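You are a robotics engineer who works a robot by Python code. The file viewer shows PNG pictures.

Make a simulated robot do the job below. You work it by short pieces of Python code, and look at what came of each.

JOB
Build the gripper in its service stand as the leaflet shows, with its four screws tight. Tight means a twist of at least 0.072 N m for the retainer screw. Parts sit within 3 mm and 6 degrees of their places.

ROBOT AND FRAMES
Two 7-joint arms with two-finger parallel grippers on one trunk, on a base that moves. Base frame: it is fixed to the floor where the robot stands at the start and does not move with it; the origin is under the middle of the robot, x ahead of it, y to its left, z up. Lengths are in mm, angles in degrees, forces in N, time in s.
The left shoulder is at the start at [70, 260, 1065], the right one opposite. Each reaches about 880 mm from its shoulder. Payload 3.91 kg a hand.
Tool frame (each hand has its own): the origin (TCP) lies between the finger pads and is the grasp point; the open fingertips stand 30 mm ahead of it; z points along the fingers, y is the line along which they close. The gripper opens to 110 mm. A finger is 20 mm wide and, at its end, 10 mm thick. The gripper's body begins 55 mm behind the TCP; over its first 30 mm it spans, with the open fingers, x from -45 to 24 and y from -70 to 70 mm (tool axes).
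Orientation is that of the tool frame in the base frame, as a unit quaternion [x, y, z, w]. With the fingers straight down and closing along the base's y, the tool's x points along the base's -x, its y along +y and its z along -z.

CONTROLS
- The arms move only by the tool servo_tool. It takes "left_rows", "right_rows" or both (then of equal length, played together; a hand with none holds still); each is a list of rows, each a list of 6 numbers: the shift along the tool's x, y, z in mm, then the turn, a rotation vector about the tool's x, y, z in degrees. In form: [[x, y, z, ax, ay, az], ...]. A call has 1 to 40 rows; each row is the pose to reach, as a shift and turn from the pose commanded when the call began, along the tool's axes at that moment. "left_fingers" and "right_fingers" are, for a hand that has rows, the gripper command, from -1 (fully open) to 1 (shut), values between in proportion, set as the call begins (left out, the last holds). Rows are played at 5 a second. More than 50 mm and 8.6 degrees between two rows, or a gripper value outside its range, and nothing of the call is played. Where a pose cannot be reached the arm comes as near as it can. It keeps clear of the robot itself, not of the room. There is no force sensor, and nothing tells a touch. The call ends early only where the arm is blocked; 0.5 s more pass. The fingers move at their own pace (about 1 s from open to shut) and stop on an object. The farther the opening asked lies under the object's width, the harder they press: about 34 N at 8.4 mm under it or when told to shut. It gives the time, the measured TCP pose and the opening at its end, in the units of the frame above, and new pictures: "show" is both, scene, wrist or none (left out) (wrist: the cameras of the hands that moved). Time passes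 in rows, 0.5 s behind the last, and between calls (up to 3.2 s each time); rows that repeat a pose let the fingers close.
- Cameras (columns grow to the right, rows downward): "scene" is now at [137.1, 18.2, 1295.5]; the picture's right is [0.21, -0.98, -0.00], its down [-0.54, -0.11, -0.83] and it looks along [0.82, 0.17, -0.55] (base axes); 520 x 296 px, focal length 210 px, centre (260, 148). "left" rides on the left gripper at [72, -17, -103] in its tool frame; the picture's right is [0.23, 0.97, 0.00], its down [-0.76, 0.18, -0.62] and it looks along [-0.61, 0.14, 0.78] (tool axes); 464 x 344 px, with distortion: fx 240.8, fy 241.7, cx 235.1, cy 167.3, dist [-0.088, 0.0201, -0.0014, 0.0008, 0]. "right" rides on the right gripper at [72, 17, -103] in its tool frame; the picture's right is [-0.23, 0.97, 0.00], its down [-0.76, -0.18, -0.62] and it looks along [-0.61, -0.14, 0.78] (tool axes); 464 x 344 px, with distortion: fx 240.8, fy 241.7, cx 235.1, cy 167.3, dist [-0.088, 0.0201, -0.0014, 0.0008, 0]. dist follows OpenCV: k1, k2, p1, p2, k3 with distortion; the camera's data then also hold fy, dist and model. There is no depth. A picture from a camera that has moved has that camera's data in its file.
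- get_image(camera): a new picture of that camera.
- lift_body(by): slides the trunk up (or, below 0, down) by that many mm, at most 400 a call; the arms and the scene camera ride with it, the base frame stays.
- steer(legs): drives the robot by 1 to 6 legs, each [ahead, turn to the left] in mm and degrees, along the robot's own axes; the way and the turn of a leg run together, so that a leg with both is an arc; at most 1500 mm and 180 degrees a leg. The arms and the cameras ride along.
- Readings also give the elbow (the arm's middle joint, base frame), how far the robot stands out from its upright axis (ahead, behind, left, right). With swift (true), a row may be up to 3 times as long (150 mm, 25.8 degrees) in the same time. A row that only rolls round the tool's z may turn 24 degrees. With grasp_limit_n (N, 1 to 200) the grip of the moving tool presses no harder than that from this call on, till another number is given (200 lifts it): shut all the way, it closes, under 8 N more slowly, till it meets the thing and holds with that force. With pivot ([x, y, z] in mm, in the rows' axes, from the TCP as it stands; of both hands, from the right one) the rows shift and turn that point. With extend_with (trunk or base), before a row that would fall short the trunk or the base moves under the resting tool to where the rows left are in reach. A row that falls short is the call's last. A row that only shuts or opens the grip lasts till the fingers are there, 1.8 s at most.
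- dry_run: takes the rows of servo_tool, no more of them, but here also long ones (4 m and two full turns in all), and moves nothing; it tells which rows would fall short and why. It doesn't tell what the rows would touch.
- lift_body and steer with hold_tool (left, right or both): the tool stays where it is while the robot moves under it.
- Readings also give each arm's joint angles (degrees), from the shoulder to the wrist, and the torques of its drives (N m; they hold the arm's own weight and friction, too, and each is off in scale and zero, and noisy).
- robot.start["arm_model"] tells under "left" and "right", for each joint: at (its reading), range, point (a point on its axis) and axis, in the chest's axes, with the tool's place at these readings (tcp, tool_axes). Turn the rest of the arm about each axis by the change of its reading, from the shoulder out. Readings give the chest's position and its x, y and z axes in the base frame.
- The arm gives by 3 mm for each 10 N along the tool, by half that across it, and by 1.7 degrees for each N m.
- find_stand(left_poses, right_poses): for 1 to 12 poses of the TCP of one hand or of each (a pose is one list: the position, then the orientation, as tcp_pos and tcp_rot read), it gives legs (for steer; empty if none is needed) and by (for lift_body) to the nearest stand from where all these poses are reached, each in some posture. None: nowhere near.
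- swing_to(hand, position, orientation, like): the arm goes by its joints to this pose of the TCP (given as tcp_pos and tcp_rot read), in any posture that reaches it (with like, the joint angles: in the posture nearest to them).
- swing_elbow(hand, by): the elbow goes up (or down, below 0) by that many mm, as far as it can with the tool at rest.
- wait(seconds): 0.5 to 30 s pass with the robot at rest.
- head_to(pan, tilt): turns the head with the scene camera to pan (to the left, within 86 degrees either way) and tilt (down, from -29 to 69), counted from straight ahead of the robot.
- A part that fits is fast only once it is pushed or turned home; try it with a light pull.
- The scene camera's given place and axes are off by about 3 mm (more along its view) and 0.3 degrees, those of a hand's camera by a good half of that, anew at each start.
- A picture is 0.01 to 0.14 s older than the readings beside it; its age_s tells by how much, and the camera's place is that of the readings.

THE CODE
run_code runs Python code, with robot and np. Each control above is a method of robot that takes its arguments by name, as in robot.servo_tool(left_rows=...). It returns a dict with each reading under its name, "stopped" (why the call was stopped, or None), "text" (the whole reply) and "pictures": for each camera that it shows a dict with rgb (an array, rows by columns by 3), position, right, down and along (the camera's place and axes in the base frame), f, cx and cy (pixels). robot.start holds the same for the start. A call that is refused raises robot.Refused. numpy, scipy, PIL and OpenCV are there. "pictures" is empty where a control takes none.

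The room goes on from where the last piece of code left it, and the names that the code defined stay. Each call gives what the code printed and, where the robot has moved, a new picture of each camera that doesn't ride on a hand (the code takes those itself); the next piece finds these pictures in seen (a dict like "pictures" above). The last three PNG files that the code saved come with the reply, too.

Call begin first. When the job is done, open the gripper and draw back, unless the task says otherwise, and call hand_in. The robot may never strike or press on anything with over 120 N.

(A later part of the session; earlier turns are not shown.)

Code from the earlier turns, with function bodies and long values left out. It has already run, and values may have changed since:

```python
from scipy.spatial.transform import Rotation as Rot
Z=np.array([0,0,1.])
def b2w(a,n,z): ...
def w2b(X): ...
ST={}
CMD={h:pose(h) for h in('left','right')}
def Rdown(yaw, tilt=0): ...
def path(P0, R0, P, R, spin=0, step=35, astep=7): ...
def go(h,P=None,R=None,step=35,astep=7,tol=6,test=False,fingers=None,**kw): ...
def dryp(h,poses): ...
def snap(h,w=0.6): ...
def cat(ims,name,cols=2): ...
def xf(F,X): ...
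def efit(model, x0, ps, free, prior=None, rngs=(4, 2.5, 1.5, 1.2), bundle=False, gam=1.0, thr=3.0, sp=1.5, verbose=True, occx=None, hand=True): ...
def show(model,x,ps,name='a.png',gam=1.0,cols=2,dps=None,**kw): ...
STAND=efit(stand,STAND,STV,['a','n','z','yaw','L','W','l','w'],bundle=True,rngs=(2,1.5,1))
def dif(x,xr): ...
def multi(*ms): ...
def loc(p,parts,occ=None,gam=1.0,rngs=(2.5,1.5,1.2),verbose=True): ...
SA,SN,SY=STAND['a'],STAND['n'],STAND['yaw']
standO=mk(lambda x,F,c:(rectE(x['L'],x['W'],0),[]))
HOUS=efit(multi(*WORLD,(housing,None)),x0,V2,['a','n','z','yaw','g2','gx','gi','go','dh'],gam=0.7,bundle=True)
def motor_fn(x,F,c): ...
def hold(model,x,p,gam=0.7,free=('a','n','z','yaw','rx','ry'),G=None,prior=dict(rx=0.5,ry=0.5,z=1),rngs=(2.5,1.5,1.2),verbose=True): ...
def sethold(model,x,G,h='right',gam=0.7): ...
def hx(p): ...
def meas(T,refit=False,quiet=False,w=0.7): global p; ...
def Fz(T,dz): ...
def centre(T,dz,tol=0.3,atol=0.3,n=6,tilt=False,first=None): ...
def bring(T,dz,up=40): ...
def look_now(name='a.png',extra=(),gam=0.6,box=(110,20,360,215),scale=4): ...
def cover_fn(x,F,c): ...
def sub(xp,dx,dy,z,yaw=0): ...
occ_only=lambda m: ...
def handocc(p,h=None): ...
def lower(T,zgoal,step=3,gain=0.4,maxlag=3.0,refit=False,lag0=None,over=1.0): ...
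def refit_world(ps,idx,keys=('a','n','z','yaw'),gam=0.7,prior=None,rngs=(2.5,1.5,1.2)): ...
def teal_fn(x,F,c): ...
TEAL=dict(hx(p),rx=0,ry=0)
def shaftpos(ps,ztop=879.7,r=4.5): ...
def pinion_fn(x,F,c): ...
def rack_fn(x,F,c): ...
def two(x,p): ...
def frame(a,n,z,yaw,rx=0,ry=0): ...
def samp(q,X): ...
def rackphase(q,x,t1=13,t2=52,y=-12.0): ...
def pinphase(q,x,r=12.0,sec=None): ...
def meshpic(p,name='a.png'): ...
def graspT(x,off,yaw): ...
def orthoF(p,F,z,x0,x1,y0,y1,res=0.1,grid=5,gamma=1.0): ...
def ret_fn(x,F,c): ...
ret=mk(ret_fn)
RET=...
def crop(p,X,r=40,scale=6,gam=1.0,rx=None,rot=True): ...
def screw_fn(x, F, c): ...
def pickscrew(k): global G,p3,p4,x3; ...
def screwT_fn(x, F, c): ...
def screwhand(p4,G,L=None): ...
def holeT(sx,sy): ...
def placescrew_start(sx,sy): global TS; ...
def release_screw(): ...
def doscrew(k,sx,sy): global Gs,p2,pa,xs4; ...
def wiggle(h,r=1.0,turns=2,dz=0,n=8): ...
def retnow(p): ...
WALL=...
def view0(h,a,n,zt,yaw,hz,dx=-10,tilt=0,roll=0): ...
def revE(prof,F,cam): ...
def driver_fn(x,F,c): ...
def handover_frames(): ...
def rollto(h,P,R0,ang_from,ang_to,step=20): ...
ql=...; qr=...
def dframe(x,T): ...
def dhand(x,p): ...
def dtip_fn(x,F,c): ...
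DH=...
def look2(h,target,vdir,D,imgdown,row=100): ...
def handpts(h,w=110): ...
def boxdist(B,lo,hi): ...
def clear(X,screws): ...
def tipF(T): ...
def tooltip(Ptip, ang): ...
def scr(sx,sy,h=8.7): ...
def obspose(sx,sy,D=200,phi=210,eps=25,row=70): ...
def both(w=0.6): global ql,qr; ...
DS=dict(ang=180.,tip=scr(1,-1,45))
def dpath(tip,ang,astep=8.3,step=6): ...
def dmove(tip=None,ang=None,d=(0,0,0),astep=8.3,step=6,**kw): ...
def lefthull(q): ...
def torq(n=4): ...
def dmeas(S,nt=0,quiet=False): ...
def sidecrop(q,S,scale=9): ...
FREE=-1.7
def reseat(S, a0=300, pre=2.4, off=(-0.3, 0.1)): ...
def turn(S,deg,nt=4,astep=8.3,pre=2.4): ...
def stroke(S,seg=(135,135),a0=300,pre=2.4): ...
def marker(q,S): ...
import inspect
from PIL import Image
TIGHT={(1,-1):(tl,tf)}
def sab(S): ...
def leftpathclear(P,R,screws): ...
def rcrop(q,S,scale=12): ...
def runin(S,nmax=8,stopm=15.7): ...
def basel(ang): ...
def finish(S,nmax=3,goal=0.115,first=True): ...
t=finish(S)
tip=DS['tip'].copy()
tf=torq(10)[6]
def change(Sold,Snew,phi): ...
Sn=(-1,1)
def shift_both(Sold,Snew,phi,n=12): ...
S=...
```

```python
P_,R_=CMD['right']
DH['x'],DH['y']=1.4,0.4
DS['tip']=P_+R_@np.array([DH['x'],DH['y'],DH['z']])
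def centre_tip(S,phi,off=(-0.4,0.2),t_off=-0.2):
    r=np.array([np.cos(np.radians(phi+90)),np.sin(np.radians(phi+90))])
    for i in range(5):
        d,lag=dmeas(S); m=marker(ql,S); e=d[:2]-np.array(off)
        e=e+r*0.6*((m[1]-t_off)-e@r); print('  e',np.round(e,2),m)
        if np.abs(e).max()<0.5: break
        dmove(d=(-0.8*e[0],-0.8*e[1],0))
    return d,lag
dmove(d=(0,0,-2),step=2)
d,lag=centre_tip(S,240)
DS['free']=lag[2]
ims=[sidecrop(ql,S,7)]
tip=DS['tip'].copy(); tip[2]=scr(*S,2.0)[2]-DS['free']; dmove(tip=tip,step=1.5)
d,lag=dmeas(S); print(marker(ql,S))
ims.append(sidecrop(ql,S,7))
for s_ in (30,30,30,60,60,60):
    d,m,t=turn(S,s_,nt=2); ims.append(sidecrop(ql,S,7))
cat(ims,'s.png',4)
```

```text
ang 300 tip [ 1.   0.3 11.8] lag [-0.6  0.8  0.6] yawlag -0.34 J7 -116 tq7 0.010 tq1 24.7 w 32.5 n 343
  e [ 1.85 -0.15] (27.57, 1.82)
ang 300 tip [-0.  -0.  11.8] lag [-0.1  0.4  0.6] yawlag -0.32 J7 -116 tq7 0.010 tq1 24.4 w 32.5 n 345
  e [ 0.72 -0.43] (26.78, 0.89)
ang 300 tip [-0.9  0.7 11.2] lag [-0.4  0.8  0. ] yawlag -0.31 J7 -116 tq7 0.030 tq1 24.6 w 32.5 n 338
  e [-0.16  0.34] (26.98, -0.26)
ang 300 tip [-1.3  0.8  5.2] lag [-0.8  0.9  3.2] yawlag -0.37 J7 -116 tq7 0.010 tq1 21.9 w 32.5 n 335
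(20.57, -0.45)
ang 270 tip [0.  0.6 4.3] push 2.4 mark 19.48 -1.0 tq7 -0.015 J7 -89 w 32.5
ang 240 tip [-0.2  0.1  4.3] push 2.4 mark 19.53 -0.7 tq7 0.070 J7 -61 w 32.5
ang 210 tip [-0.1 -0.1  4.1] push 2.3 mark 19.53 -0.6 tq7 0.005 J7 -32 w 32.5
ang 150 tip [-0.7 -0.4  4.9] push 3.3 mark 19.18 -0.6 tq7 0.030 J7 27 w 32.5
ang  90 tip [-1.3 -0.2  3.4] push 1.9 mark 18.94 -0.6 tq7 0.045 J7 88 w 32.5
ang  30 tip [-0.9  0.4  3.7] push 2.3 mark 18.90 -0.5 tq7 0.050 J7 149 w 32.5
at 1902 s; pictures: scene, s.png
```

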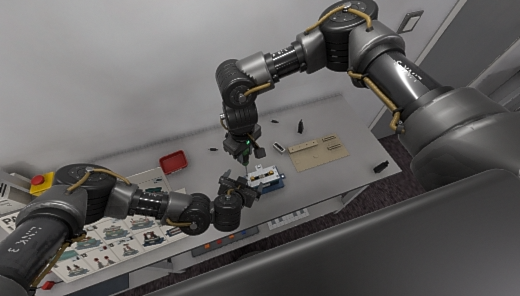

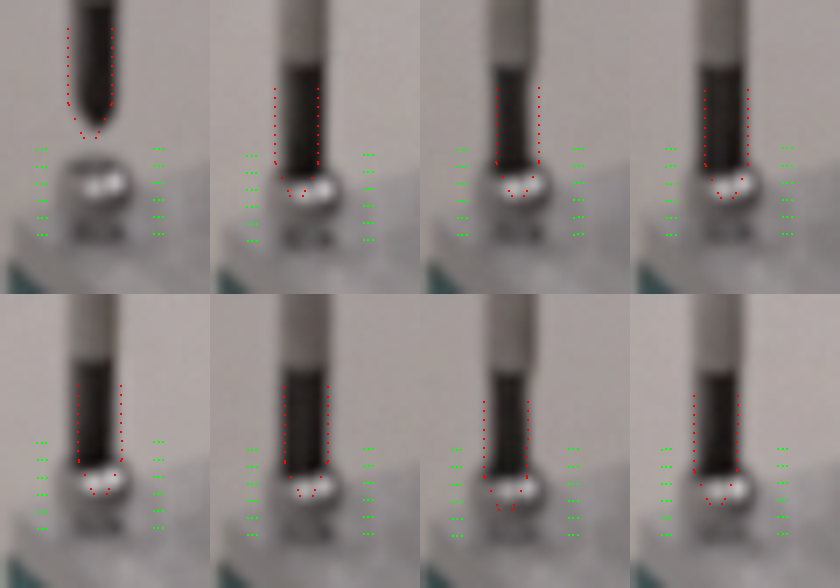

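```python
DS['zt']=3.7
r=runin(S,6,stopm=15.95); print(r)
cat([sidecrop(ql,S,12),rcrop(qr,S)],'s.png')
```

```text
ang 165 tip [-0.2 -0.6  3.1] push 3.3 mark 18.69 -0.6 tq7 0.040 J7 12 w 32.5
ang  30 tip [-1.1  0.4  2.7] push 3.2 mark 18.17 -0.6 tq7 0.043 J7 149 w 32.5
ang 165 tip [-0.7 -0.3  2.8] push 3.9 mark 17.98 -0.8 tq7 0.030 J7 13 w 32.5
ang  30 tip [-0.8  0.6  2.1] push 3.5 mark 17.70 -0.4 tq7 0.047 J7 148 w 32.5
ang 165 tip [-0.6 -0.3  2.6] push 4.2 mark 17.40 -0.7 tq7 -0.003 J7 12 w 32.5
ang  30 tip [-0.9  0.5  2. ] push 3.9 mark 17.12 -0.5 tq7 0.020 J7 150 w 32.5
ang 165 tip [-0.6 -0.2  2.2] push 4.1 mark 16.76 -0.8 tq7 0.003 J7 13 w 32.5
ang  30 tip [-0.9  0.5  1.1] push 3.3 mark 16.61 -0.5 tq7 0.003 J7 149 w 32.4
ang 165 tip [-0.5 -0.1  1.7] push 4.3 mark 16.21 -0.7 tq7 0.023 J7 12 w 32.4
ang  30 tip [-0.9  0.5  0.7] push 3.6 mark 16.03 -0.4 tq7 0.007 J7 149 w 32.4
ang 165 tip [-0.5 -0.3  0.5] push 3.6 mark 15.73 -0.7 tq7 0.030 J7 13 w 32.4
ang  30 tip [-0.8  0.3  0.5] push 3.9 mark 15.65 -0.5 tq7 0.123 J7 149 w 32.4
near
at 2038 s; pictures: scene, s.png
```

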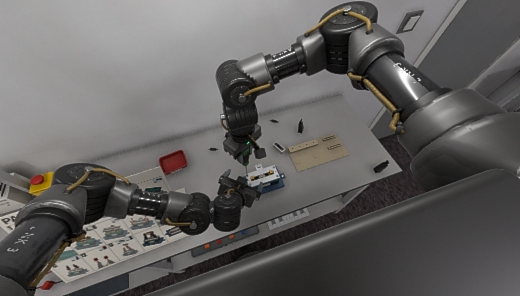

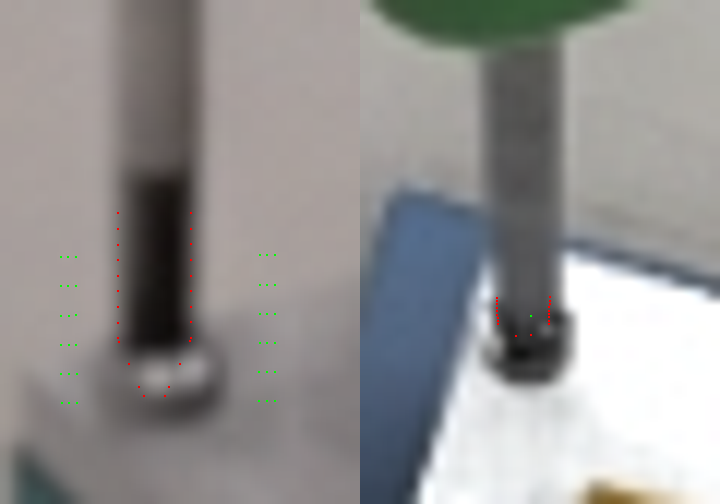

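```python
t=torq(14)[6]; print(t, t-basel(30))
def topup(S,goal=0.12,seg=15):
    reseat(S,300,4.6,off=(-0.5,0.2))
    while DS['ang']>150:
        d,m,t=turn(S,seg,nt=6); net=t-basel(DS['ang'])
        if net>0.08:
            t=(6*t+10*torq(10)[6])/16; net=t-basel(DS['ang']); print('   net %.3f'%net)
            if net>=goal: return t
if t-basel(30)<0.12: t=topup(S)
print(t)
tip=DS['tip'].copy(); tip[2]+=34; dmove(tip=tip,step=4)
tf=torq(10)[6]; print('free',tf); TIGHT[S]=(t,tf)
```

```text
0.10785714285714285 0.08785714285714284
ang 285 tip [-0.   0.4 -0.3] push 3.9 mark 15.45 -0.4 tq7 0.190 J7 -102 w 32.4
   net 0.163
0.17874999999999996
free 0.044
at 2073 s; pictures: scene
```

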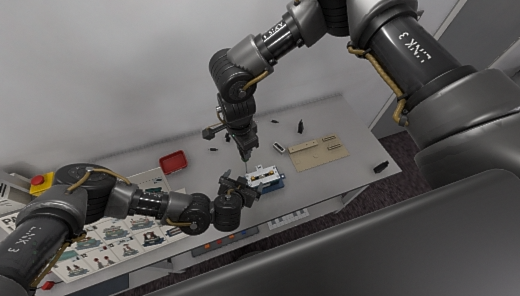

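```python
Sn=(-1,-1)
if shift_both(S,Sn,240,n=5):
    S=Sn
    dmove(tip=scr(*S,10.5)-[0,0,FREE],ang=300,step=4)
    d,lag=centre_tip(S,240,off=(-0.5,0.2),t_off=-0.4)
    cat([sidecrop(ql,S,12),rcrop(qr,S)],'s.png')
```

```text
clear 21.743147326253435 every row is in reach
ang 300 tip [-0.7  1.2 12.9] lag [-0.7  1.2  0.7] yawlag -0.24 J7 -108 tq7 0.080 tq1 23.8 w 32.4 n 272
  e [-0.03  0.96] (28.24, -0.79)
ang 300 tip [-0.8  0.5 12.2] lag [-0.8  1.2  0. ] yawlag -0.20 J7 -108 tq7 0.030 tq1 23.5 w 32.4 n 274
  e [-0.14  0.2 ] (27.59, -0.52)
at 2082 s; pictures: scene, s.png
```

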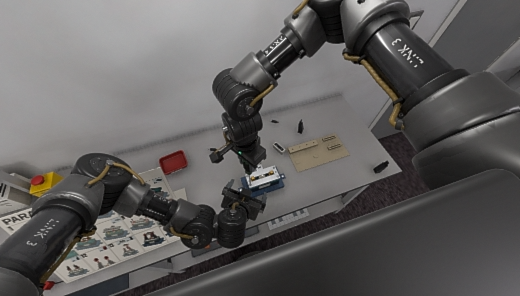

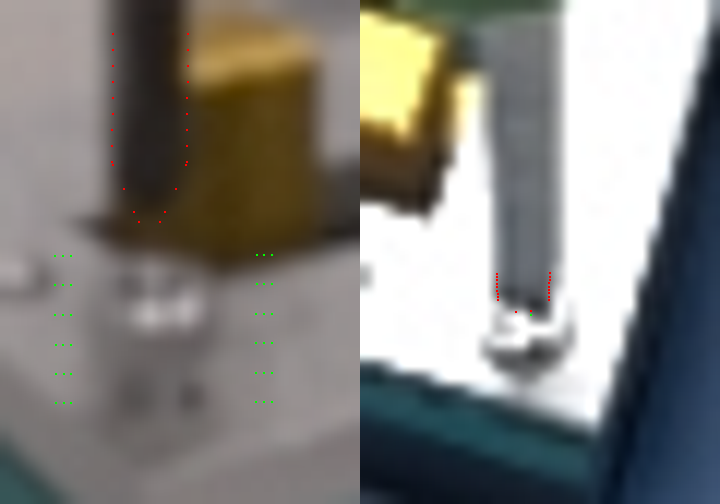

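```python
DS['free']=0.2
ims=[sidecrop(ql,S,7)]
tip=DS['tip'].copy(); tip[2]=scr(*S,2.0)[2]-DS['free']; dmove(tip=tip,step=1.5)
d,lag=dmeas(S); print(marker(ql,S))
ims.append(sidecrop(ql,S,7))
for s_ in (30,30,30,60,60,60):
    d,m,t=turn(S,s_,nt=2); ims.append(sidecrop(ql,S,7))
cat(ims,'s.png',4)
```

```text
ang 300 tip [-0.6  1.   4.9] lag [-0.6  1.8  3.1] yawlag -0.25 J7 -109 tq7 0.070 tq1 19.5 w 32.4 n 267
(20.73, -0.07)
ang 270 tip [-0.1  0.8  5.1] push 3.2 mark 20.77 -1.4 tq7 0.025 J7 -80 w 32.4
ang 240 tip [0.1 0.4 3.9] push 2.1 mark 19.99 0.8 tq7 0.050 J7 -51 w 32.4
ang 210 tip [0.1 0.2 3.9] push 2.1 mark 19.66 0.0 tq7 -0.010 J7 -23 w 32.1
ang 150 tip [0.3 0.1 4.5] push 2.8 mark 19.71 0.7 tq7 0.025 J7 36 w 32.1
ang  90 tip [-0.5 -0.1  3.8] push 2.3 mark 19.22 -1.5 tq7 0.065 J7 96 w 32.1
ang  30 tip [-0.6  0.6  2.6] push 1.2 mark 19.09 0.1 tq7 0.050 J7 159 w 32.1
at 2103 s; pictures: scene, s.png
```

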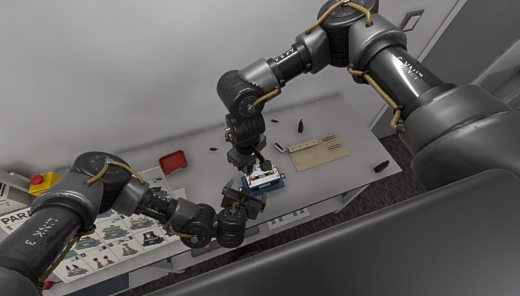

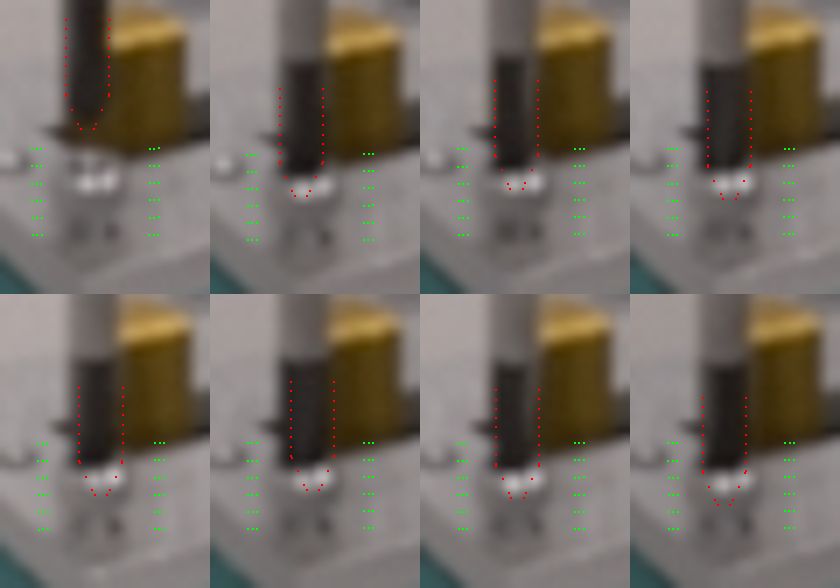

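```python
DS['zt']=3.5
r=runin(S,5,stopm=16.3); print(r)
if r!='tq':
    t=finish(S); print(t)
cat([sidecrop(ql,S,12),rcrop(qr,S)],'s.png')
```

```text
ang 165 tip [-0.2 -0.   3. ] push 3.4 mark 18.82 -0.6 tq7 0.040 J7 21 w 32.1
ang  30 tip [-0.6  0.6  2.4] push 3.1 mark 18.43 0.0 tq7 0.027 J7 158 w 32.1
ang 165 tip [-0.2 -0.4  2.8] push 3.9 mark 18.06 -1.6 tq7 0.030 J7 22 w 32.1
ang  30 tip [-0.7  0.7  2.2] push 3.6 mark 17.74 -0.1 tq7 0.053 J7 159 w 32.1
ang 165 tip [-1.2  1.2  5. ] push 6.5 mark 21.07 -1.6 tq7 0.000 J7 22 w 32.1
ang  30 tip [-1.1  0.4  2.4] push 4.3 mark 17.07 -0.1 tq7 0.013 J7 159 w 32.0
ang 165 tip [ 0.1 -0.8  1.4] push 3.2 mark 16.93 -1.4 tq7 0.000 J7 22 w 32.0
ang  30 tip [-0.8  0.6  0.9] push 2.9 mark 16.49 0.3 tq7 0.020 J7 159 w 32.0
ang 165 tip [-0.2 -0.8  0.5] push 3.3 mark 16.29 -0.4 tq7 0.030 J7 22 w 31.9
ang  30 tip [-0.7  0.8  0.1] push 3.2 mark 16.02 0.2 tq7 0.043 J7 159 w 31.9
near
ang 255 tip [ 0.5 -0.2  0.7] push 4.9 mark 15.83 -0.5 tq7 0.044 J7 -65 w 31.9
ang 210 tip [ 0.1 -0.6  0.8] push 5.2 mark 15.80 -0.1 tq7 0.036 J7 -22 w 31.9
ang 165 tip [-0.1 -0.6 -0. ] push 4.4 mark 15.79 -0.5 tq7 0.018 J7 22 w 31.9
ang 120 tip [-0.8 -0.4 -0.7] push 3.8 mark 15.74 -0.0 tq7 0.026 J7 66 w 31.9
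ang  75 tip [-0.8  0.1 -0.2] push 4.5 mark 15.63 -0.2 tq7 0.054 J7 113 w 31.9
ang  30 tip [-0.8  0.6 -0.3] push 4.4 mark 15.56 0.1 tq7 0.174 J7 159 w 31.9
   net 0.123
0.14333333333333334
at 2261 s; pictures: scene, s.png
```

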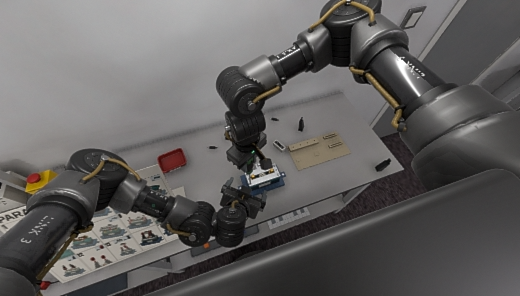

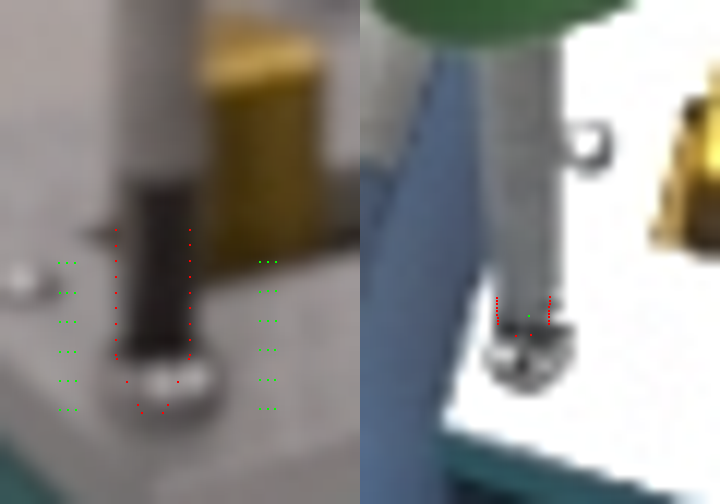

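```python
tip=DS['tip'].copy(); tip[2]+=34; dmove(tip=tip,step=4)
tf=torq(10)[6]; print('free',tf); TIGHT[S]=(t,tf)
Sn=(1,-1)
def recheck(S,a0,goal=0.11,phi=240):
    dmove(tip=scr(*S,7.5)-[0,0,FREE],ang=a0+10,step=4); dmove(ang=a0)
    d,lag=centre_tip(S,phi,off=(-0.5,0.2),t_off=-0.4); DS['free']=lag[2]
    tf=torq(10)[6]; print('free',tf)
    tip=DS['tip'].copy(); tip[2]=scr(*S,-4.6)[2]-DS['free']; dmove(tip=tip,step=1.5)
    for i in range(12):
        d,m,t=turn(S,7,nt=6)
        if t-tf>0.08:
            t=(6*t+10*torq(10)[6])/16; print('   net %.3f'%(t-tf))
            if t-max(tf,0.025)>=goal: break
    tip=DS['tip'].copy(); tip[2]+=34; dmove(tip=tip,step=4)
    return t,tf
if shift_both(S,Sn,240):
    S=Sn
    print(recheck(S,278))
```

```text
free 0.03
clear 18.639048953841453 every row is in reach
ang 278 tip [-0.   0.5  8.4] lag [-0.   0.5 -0.8] yawlag -0.09 J7 -98 tq7 0.060 tq1 23.2 w 31.8 n 292
  e [-0.41  0.84] (23.56, -1.84)
ang 278 tip [-0.4 -0.1  9.4] lag [-0.7  0.6  0.2] yawlag -0.14 J7 -98 tq7 0.040 tq1 23.0 w 31.8 n 295
  e [-0.66  0.2 ] (24.01, -1.69)
ang 278 tip [-0.2  0.1 10.2] lag [-1.1  0.9  1. ] yawlag -0.04 J7 -98 tq7 -0.040 tq1 22.8 w 31.8 n 291
  e [-0.52  0.37] (24.67, -1.65)
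ang 278 tip [0.9 0.1 9.3] lag [-0.4  1.2  0.1] yawlag -0.10 J7 -98 tq7 0.070 tq1 21.6 w 31.8 n 293
  e [0.6  0.37] (24.41, -0.67)
ang 278 tip [-0.6 -0.6  9.8] lag [-1.4  0.8  0.6] yawlag -0.12 J7 -98 tq7 0.040 tq1 22.5 w 31.8 n 294
  e [-0.87 -0.38] (24.26, -1.55)
free 0.01
ang 271 tip [ 0.4 -0.  -0. ] push 4.6 mark 15.14 -0.8 tq7 0.200 J7 -91 w 31.8
   net 0.154
(np.float64(0.16374999999999998), np.float64(0.01))
at 2317 s; pictures: scene
```

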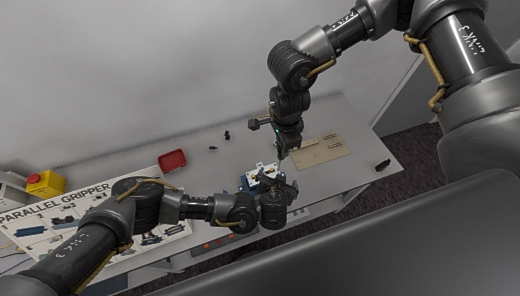

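```python
TIGHT[(1,-1)]=(0.164,0.01)
Sn=(1,1)
if shift_both(S,Sn,240,n=5):
    S=Sn
    print(recheck(S,264))
print(TIGHT)
```

```text
clear 20.80400844485132 every row is in reach
ang 264 tip [ 0.   1.3 10.8] lag [0.  1.3 1.6] yawlag -0.31 J7 -91 tq7 0.040 tq1 22.7 w 31.5 n 264
  e [-1.3   2.19] (26.27, -4.02)
ang 264 tip [-1.1  1.5 10.4] lag [-2.1  3.2  1.2] yawlag -0.40 J7 -91 tq7 0.080 tq1 21.6 w 31.5 n 283
  e [-1.64  1.86] (26.4, -3.56)
ang 264 tip [-0.3 -0.1  9.9] lag [-2.7  3.1  0.7] yawlag -0.40 J7 -90 tq7 0.000 tq1 21.7 w 31.5 n 283
  e [-0.93  0.31] (26.0, -2.23)
ang 264 tip [ 0.5 -0.7  9.7] lag [-2.6  2.8  0.5] yawlag -0.40 J7 -90 tq7 0.060 tq1 21.6 w 31.5 n 282
  e [-0.05 -0.23] (25.65, -1.17)
free 0.013000000000000001
OFF None [-0.36  3.29 15.58] [ 0.28 -0.61 -0.3 ]
[]
Traceback (most recent call last):
  File "code167", line 5, in <module>
    print(recheck(S,264))
          ~~~~~~~^^^^^^^
  File "code166", line 8, in recheck
    tip=DS['tip'].copy(); tip[2]=scr(*S,-4.6)[2]-DS['free']; dmove(tip=tip,step=1.5)
                                                             ~~~~~^^^^^^^^^^^^^^^^^^
  File "code142", line 9, in dmove
    if r.get('off'): raise Off()
                     ^^^^^^^^^^^
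Off
at 2337 s; pictures: scene
```

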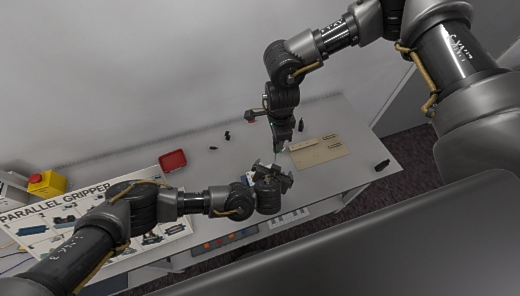

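```python
both()
Image.fromarray(ql['rgb']).resize((928,688),Image.BICUBIC).rotate(180).save('l.png')
Image.fromarray(qr['rgb']).resize((928,688),Image.BICUBIC).save('r.png')
print(w2b(CMD['right'][0]),w2b(np.array(ST['right_tcp_pos'])),w2b(DS['tip']),ST['right_joint torques'],ST['right_width'])
print(w2b(CMD['left'][0]),w2b(np.array(ST['left_tcp_pos'])))
```

```text
[1203.49  532.15 1044.02] [1200.69  533.89 1059.6 ] [1205.12  530.96  863.72] [7.07, -0.4, -1.15, 0.29, 0.39, 0.09, 0.03] 31.5
[1174.47  485.8   947.17] [1174.52  484.75  948.3 ]
at 2338 s; pictures: scene, l.png, r.png
```

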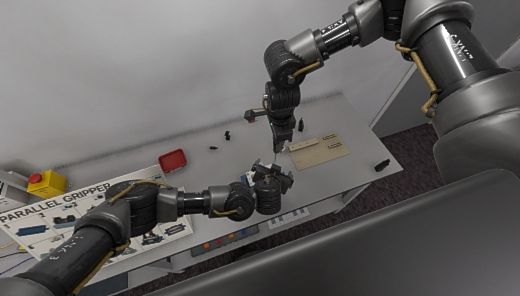

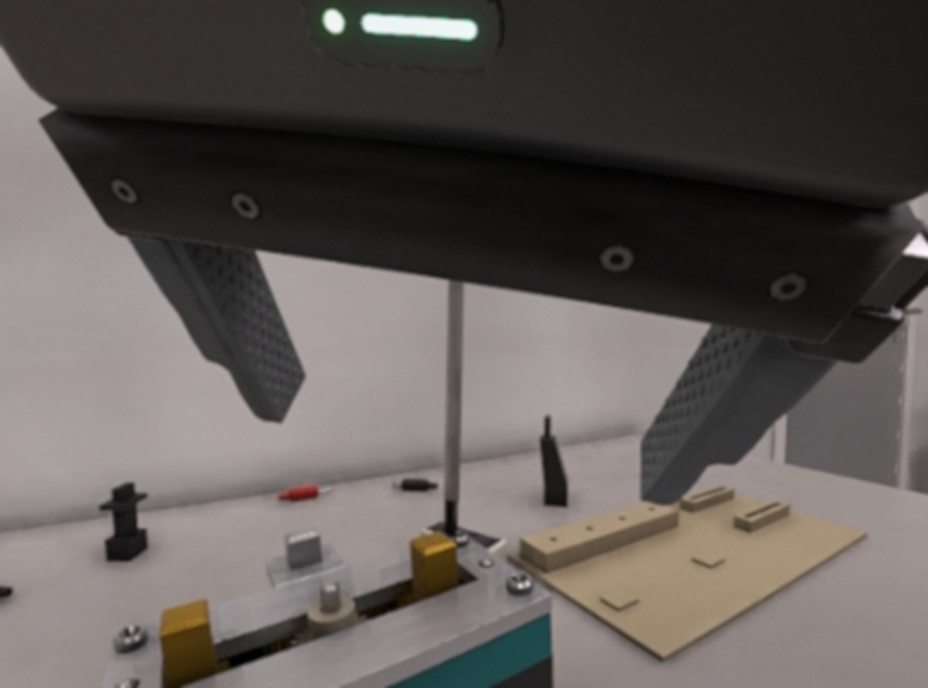

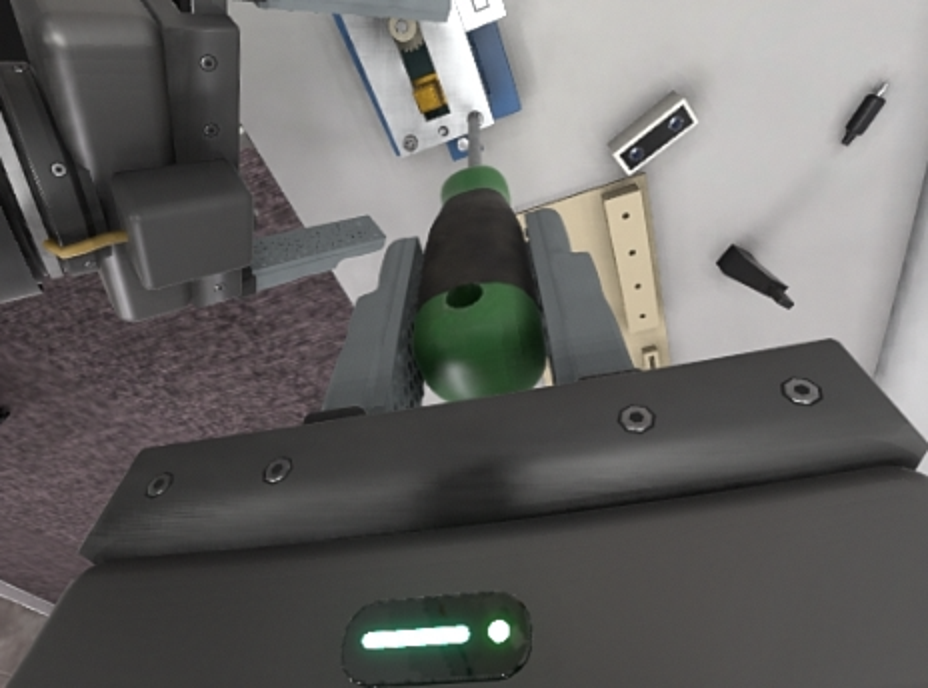

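```python
loc(qr,WALL,dhand(DH,qr)[1]+lefthull(ql),verbose=True); loc(ql,WALL,dhand(DH,ql)[1],verbose=True)
ims=[sidecrop(ql,S,12),rcrop(qr,S)]
print(w2b(tipF(qr['T'])[0]-scr(*S,0)),marker(ql,S))
tip=DS['tip'].copy(); tip[2]+=40; dmove(tip=tip,step=4)
d,lag=dmeas(S); print(marker(ql,S),ST['right_joint torques'],w2b(np.array(ST['right_elbow'])),ST['right_joint angles'])
ims+=[sidecrop(ql,S,12),rcrop(qr,S)]
cat(ims,'s.png',4)
Image.fromarray(ql['rgb']).resize((928,688),Image.BICUBIC).rotate(180).save('l.png')
Image.fromarray(qr['rgb']).resize((928,688),Image.BICUBIC).save('r.png')
```

```text
loc n 298 med 0.34 [-0.47 -0.11 -0.44] [ 0.08  0.06 -0.02]
loc n 97 med 0.37 [-0.05 -0.31 -0.35] [-0.01  0.04 -0.01]
[ 0.41 -0.01  9.36] (25.17, -3.06)
ang 264 tip [ 2.3 -2.3 34.9] lag [-0.8  1.2  0.1] yawlag -0.32 J7 -89 tq7 -0.020 tq1 23.6 w 31.4 n 266
(50.11, 0.76) [23.56, -1.03, 5.88, -0.32, -0.07, -0.06, -0.02] [1399.74  487.81 1460.1 ] [100.0, 24.3, -120.6, 112.7, -63.1, -1.0, -89.0]
at 2341 s; pictures: scene, s.png, l.png, r.png
```

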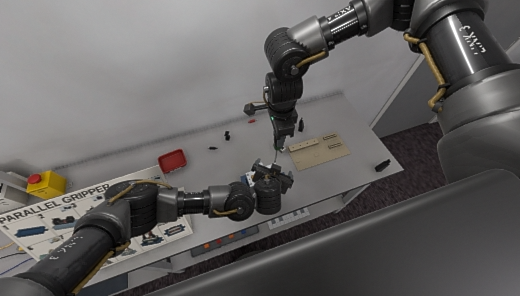

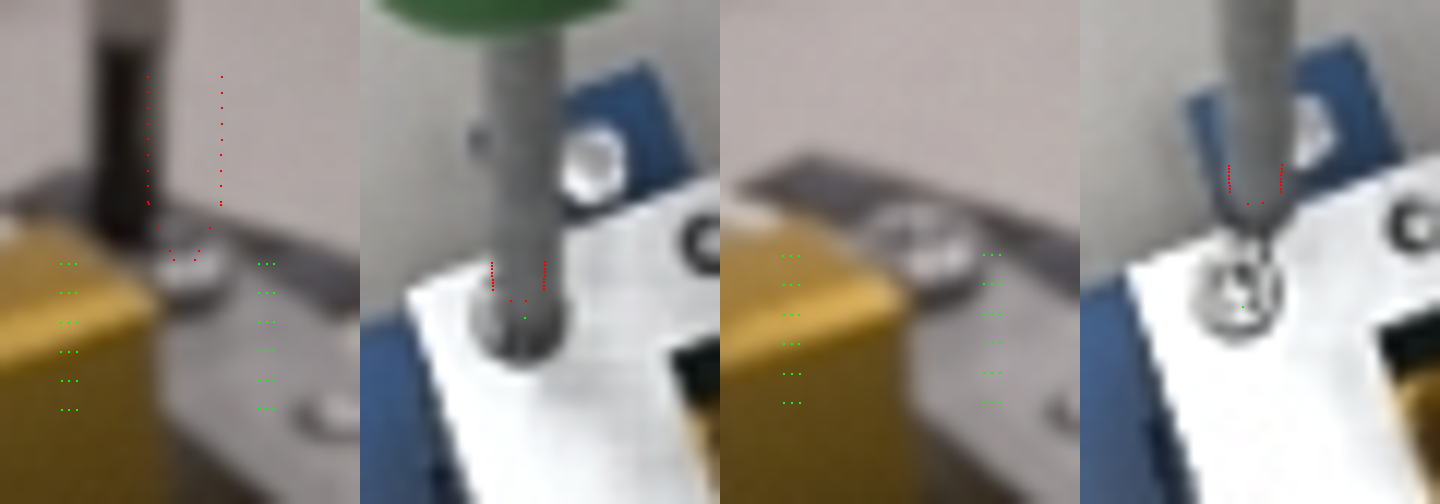

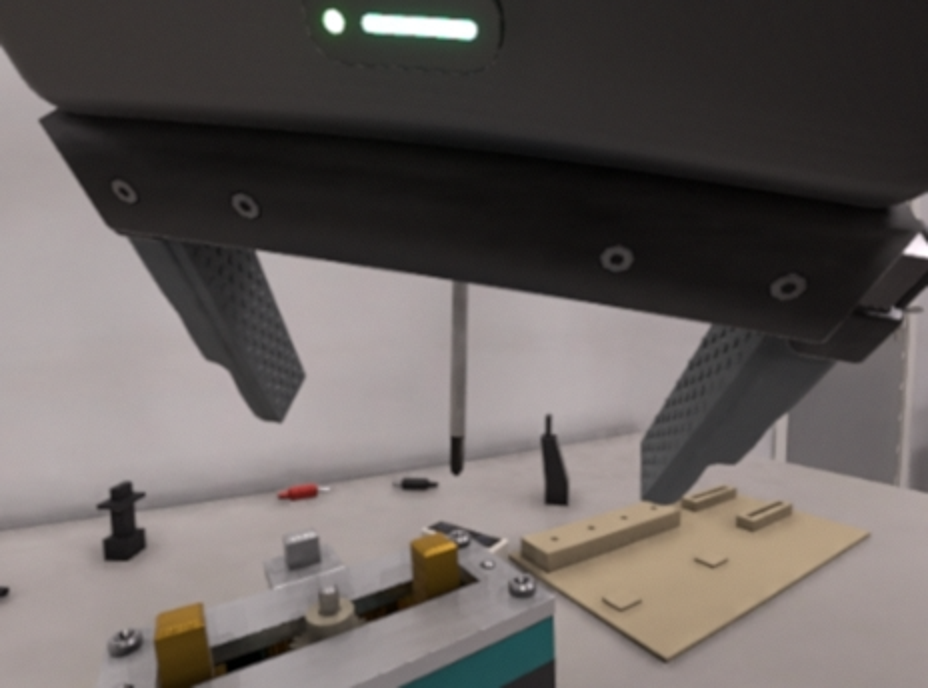

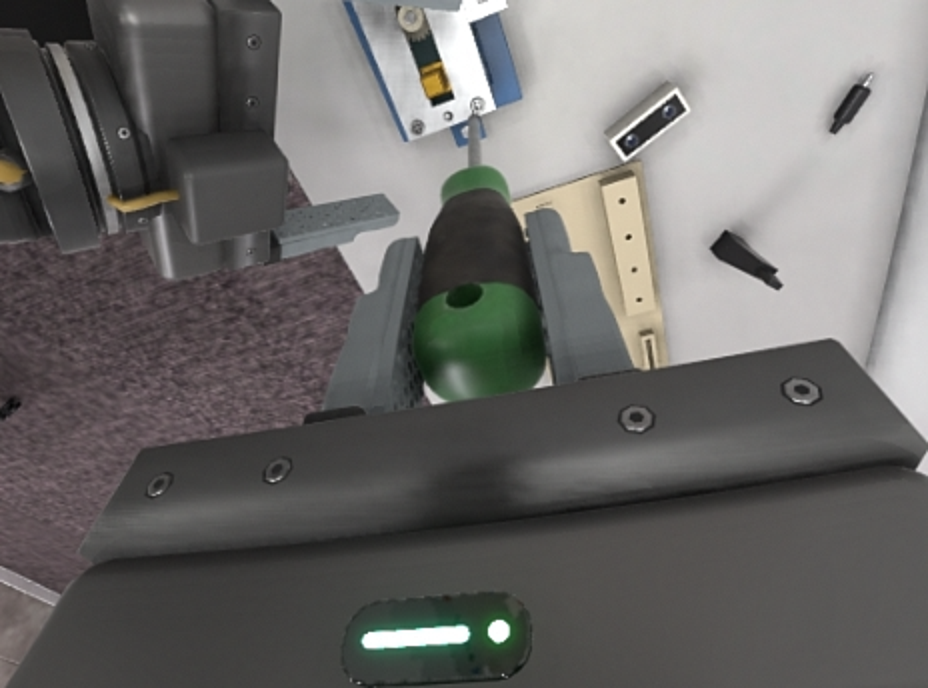

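```python
tip=DS['tip'].copy(); tip[2]+=40; dmove(tip=tip,step=8)
print(STAND,HOUS,TEAL,RET)
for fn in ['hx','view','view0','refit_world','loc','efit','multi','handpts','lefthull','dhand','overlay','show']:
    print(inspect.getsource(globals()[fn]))
print([ (m.__name__ if hasattr(m,'__name__') else m) for m in [w[0] for w in WALL]])
```

```text
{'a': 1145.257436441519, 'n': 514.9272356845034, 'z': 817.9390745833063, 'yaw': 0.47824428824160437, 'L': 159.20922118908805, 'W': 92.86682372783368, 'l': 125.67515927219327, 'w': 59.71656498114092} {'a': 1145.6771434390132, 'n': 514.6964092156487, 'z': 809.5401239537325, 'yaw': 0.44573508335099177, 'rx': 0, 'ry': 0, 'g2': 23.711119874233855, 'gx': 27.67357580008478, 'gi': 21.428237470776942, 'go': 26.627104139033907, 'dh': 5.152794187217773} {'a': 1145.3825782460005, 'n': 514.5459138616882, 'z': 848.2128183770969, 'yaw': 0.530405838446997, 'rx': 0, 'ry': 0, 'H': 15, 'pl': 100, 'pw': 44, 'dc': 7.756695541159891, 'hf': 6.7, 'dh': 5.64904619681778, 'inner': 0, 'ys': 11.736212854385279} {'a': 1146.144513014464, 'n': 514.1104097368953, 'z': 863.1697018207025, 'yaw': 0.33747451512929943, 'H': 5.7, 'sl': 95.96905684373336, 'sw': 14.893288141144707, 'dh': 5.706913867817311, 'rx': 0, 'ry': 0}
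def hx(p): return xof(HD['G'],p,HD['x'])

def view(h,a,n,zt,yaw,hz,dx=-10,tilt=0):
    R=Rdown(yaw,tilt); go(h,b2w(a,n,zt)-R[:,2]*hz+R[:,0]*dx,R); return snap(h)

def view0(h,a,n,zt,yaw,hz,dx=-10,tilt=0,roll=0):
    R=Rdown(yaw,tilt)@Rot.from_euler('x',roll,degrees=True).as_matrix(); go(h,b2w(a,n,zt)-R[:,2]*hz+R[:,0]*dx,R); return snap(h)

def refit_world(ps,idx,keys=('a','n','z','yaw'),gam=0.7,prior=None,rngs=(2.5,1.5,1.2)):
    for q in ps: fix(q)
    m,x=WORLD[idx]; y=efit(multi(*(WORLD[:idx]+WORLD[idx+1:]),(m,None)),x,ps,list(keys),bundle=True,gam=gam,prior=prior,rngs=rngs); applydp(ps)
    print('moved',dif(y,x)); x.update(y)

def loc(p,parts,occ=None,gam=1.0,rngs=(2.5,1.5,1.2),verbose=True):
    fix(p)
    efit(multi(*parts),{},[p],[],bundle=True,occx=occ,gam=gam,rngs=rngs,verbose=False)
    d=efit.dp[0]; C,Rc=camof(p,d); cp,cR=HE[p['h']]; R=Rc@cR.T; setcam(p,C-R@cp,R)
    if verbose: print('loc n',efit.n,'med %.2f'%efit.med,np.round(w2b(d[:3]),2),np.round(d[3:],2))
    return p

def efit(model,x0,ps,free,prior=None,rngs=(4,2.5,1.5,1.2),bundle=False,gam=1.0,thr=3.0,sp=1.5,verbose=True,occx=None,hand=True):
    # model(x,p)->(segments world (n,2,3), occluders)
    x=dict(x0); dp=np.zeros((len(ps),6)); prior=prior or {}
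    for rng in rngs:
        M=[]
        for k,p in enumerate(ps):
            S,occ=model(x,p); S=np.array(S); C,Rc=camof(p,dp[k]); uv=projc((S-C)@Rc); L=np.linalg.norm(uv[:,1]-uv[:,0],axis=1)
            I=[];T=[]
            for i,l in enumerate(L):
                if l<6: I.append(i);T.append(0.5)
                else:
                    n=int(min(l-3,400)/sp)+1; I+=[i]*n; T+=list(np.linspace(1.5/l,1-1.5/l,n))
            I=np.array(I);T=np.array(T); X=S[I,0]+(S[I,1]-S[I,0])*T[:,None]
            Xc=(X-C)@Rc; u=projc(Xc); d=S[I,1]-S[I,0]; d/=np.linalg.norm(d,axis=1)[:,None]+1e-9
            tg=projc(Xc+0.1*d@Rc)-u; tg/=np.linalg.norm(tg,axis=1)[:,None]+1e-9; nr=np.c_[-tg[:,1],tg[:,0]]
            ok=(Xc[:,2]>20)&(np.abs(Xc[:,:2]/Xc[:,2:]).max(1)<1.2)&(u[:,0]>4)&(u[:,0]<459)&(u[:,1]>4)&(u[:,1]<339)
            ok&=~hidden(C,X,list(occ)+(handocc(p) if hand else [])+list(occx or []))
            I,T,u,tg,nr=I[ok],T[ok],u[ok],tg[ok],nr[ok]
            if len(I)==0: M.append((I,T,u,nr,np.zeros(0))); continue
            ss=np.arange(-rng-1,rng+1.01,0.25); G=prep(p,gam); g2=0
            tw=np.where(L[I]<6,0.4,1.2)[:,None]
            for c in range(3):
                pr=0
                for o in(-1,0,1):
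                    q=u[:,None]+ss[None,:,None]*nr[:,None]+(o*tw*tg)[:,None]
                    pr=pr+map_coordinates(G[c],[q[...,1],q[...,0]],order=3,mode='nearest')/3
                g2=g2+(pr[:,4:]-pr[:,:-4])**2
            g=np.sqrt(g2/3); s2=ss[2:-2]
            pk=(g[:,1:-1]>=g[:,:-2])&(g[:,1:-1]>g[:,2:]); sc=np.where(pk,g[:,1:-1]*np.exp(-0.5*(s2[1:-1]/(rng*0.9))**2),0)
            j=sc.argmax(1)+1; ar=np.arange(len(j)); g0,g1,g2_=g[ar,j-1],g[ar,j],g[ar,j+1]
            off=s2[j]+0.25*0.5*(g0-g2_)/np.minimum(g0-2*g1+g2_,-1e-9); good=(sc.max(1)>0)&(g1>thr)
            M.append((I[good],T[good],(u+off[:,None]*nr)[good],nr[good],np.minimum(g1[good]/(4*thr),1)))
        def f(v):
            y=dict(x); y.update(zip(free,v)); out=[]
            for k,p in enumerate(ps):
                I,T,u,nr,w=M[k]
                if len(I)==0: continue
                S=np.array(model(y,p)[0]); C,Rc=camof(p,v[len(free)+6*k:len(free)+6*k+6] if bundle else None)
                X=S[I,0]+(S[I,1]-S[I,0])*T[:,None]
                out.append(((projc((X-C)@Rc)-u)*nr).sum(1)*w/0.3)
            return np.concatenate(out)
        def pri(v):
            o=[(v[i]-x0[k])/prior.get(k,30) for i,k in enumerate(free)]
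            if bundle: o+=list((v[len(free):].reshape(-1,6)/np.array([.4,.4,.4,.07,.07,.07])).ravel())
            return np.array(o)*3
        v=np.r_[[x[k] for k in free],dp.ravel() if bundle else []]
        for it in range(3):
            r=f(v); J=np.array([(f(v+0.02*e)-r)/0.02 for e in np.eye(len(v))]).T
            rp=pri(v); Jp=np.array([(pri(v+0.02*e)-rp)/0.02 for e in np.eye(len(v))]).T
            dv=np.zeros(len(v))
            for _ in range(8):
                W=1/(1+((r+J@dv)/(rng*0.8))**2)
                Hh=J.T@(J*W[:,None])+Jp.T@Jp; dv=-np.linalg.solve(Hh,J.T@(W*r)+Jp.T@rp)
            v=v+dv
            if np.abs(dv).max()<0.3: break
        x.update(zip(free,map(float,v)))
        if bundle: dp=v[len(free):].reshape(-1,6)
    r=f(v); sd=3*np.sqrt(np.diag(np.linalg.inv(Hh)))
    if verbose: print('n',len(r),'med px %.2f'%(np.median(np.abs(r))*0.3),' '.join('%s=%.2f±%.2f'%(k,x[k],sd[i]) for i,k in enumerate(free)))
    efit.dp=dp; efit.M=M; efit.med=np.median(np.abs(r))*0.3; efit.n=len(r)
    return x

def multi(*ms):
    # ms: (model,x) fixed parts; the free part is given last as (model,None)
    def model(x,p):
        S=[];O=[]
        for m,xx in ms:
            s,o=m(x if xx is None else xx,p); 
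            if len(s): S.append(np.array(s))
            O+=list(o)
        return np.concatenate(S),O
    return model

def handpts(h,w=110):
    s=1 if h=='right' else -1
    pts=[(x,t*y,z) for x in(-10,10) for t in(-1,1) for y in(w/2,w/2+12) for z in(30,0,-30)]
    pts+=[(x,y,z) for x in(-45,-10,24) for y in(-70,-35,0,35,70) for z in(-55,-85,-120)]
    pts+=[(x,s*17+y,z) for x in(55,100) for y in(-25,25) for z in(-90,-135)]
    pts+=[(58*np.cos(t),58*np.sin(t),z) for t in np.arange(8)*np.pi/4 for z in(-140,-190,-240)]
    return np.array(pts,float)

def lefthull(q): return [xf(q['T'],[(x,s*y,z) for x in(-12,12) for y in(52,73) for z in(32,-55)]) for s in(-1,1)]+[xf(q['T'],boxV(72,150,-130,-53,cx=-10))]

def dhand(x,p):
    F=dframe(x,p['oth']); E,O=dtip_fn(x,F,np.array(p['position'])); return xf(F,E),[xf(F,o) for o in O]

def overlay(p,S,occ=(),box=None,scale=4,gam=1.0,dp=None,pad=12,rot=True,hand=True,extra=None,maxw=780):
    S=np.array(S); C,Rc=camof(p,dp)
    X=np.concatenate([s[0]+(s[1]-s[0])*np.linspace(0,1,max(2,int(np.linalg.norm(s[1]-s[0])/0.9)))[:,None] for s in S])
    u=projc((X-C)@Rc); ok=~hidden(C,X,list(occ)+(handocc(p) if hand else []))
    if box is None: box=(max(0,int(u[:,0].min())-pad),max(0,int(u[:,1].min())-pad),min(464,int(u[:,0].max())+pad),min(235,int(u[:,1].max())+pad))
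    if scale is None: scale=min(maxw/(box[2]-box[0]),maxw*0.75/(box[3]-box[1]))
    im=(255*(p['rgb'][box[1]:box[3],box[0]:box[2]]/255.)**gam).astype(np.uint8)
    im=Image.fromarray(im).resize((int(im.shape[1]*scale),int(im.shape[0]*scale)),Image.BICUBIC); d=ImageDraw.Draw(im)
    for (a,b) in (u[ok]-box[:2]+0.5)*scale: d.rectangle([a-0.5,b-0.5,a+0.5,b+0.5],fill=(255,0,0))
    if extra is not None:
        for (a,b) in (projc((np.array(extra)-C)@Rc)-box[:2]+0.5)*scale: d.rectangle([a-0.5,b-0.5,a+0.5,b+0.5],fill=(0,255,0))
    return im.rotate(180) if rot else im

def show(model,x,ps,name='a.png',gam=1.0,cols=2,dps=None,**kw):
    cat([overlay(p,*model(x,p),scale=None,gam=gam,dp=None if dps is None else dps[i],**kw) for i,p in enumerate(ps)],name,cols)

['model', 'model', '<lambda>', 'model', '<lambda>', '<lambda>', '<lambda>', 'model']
at 2342 s; pictures: scene
```

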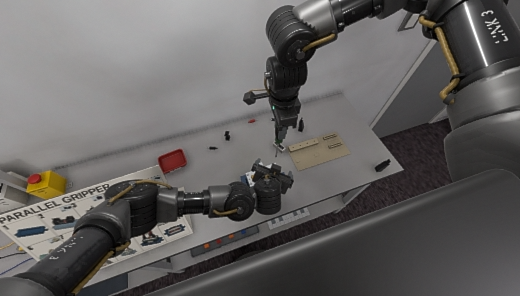

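```python
def lview(target,D,phi,eps,row=90):
    v=-b2w(np.cos(np.radians(phi))*np.cos(np.radians(eps)),np.sin(np.radians(phi))*np.cos(np.radians(eps)),np.sin(np.radians(eps)))
    return look2('left',target,v,D,Z,row)
LV_=[]
for tg,D,phi,eps in [(b2w(SA+10,SN-20,835),250,255,22),(b2w(SA+40,SN-10,835),250,295,22)]:
    P,R=lview(tg,D,phi,eps); c=leftpathclear(P,R,[sab(S)]); t=go('left',P,R,test=True); print(np.round(w2b(P)),c,t)
    if c>10 and 'every row' in t[:30]:
        go('left',P,R,step=20,astep=5); q=snap('left',0.6); LV_.append(q)
cat([Image.fromarray(q['rgb'][:230]).resize((1160,575),Image.BICUBIC).rotate(180) for q in LV_],'l.png',1)
```

```text
[1128.  392.  913.] 17.152436633970176 every row is in reach
[1231.  408.  913.] 27.6828498345541 left hand would fall short: row 2, 3, 4, 5, 6 (row 2: the arm would meet the robot's body; short by 9.0 mm and 3.0 degrees; no clear posture reaches the last pose from here; with extend_with the robot looks for a place from which the rows are in reach) || other way: left hand would fall short: row 12, 13, 14, 15, 16, 17, 18, 19, 20, 21, 22, 23, 24, 25, 26, 27, 28, 29, 30, 31, 32, 33, 34, 35, 36, 37, 38, 39, 40 (row 12: the arm would meet the robot's body; short by 1.0 mm and 3.0 degrees; no clear posture reaches the last pose from here; with extend_with the robot looks for a place from which the rows are in reach)
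at 2344 s; pictures: scene, l.png
```

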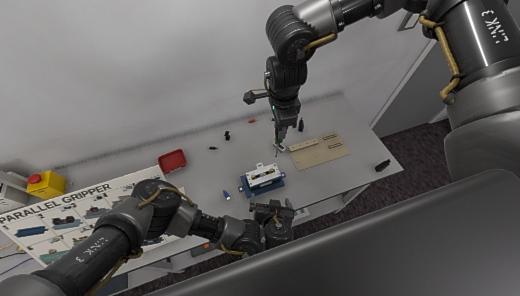

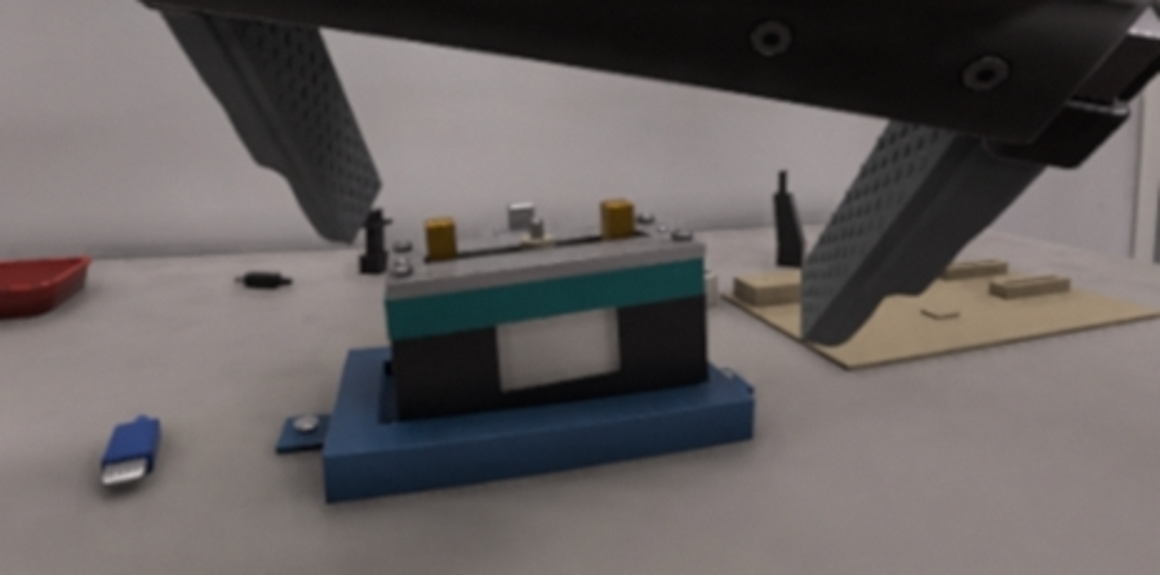

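```python
ps=[]
for an,(da,dn) in [(180,(0,15)),(90,(25,0))]:
    dmove(tip=b2w(SA+da,SN+dn,935)-Rdown(an)[:,0]*45,ang=an,step=10); q=snap('right'); q['oth']=q['T']; ps.append(q)
x0=dict(RET,a=RET['a']-1,z=RET['z']+4.2,ry=-3.8)
occ=dhand(DH,ps[0])[1]+dhand(DH,ps[1])[1]
mm=multi((standO,STAND),(ret,None))
X=efit(mm,x0,ps,['a','n','z','yaw','rx','ry'],bundle=True,gam=1.0,rngs=(6,4,2.5,1.5,1.2))
print(dif(X,RET),efit.dp)
show(mm,X,ps,dps=efit.dp)
```

```text
n 801 med px 0.13 a=1148.83±0.22 n=515.06±0.16 z=868.24±0.68 yaw=0.38±0.14 rx=-0.30±1.03 ry=-4.43±0.71
(array([2.69, 0.94, 5.07]), array([-0.3 , -4.43,  0.04])) [[ 0.14 -0.27 -0.2  -0.05 -0.03  0.01]
 [-0.28  0.01 -0.09 -0.01  0.05  0.01]]
at 2351 s; pictures: scene, a.png
```

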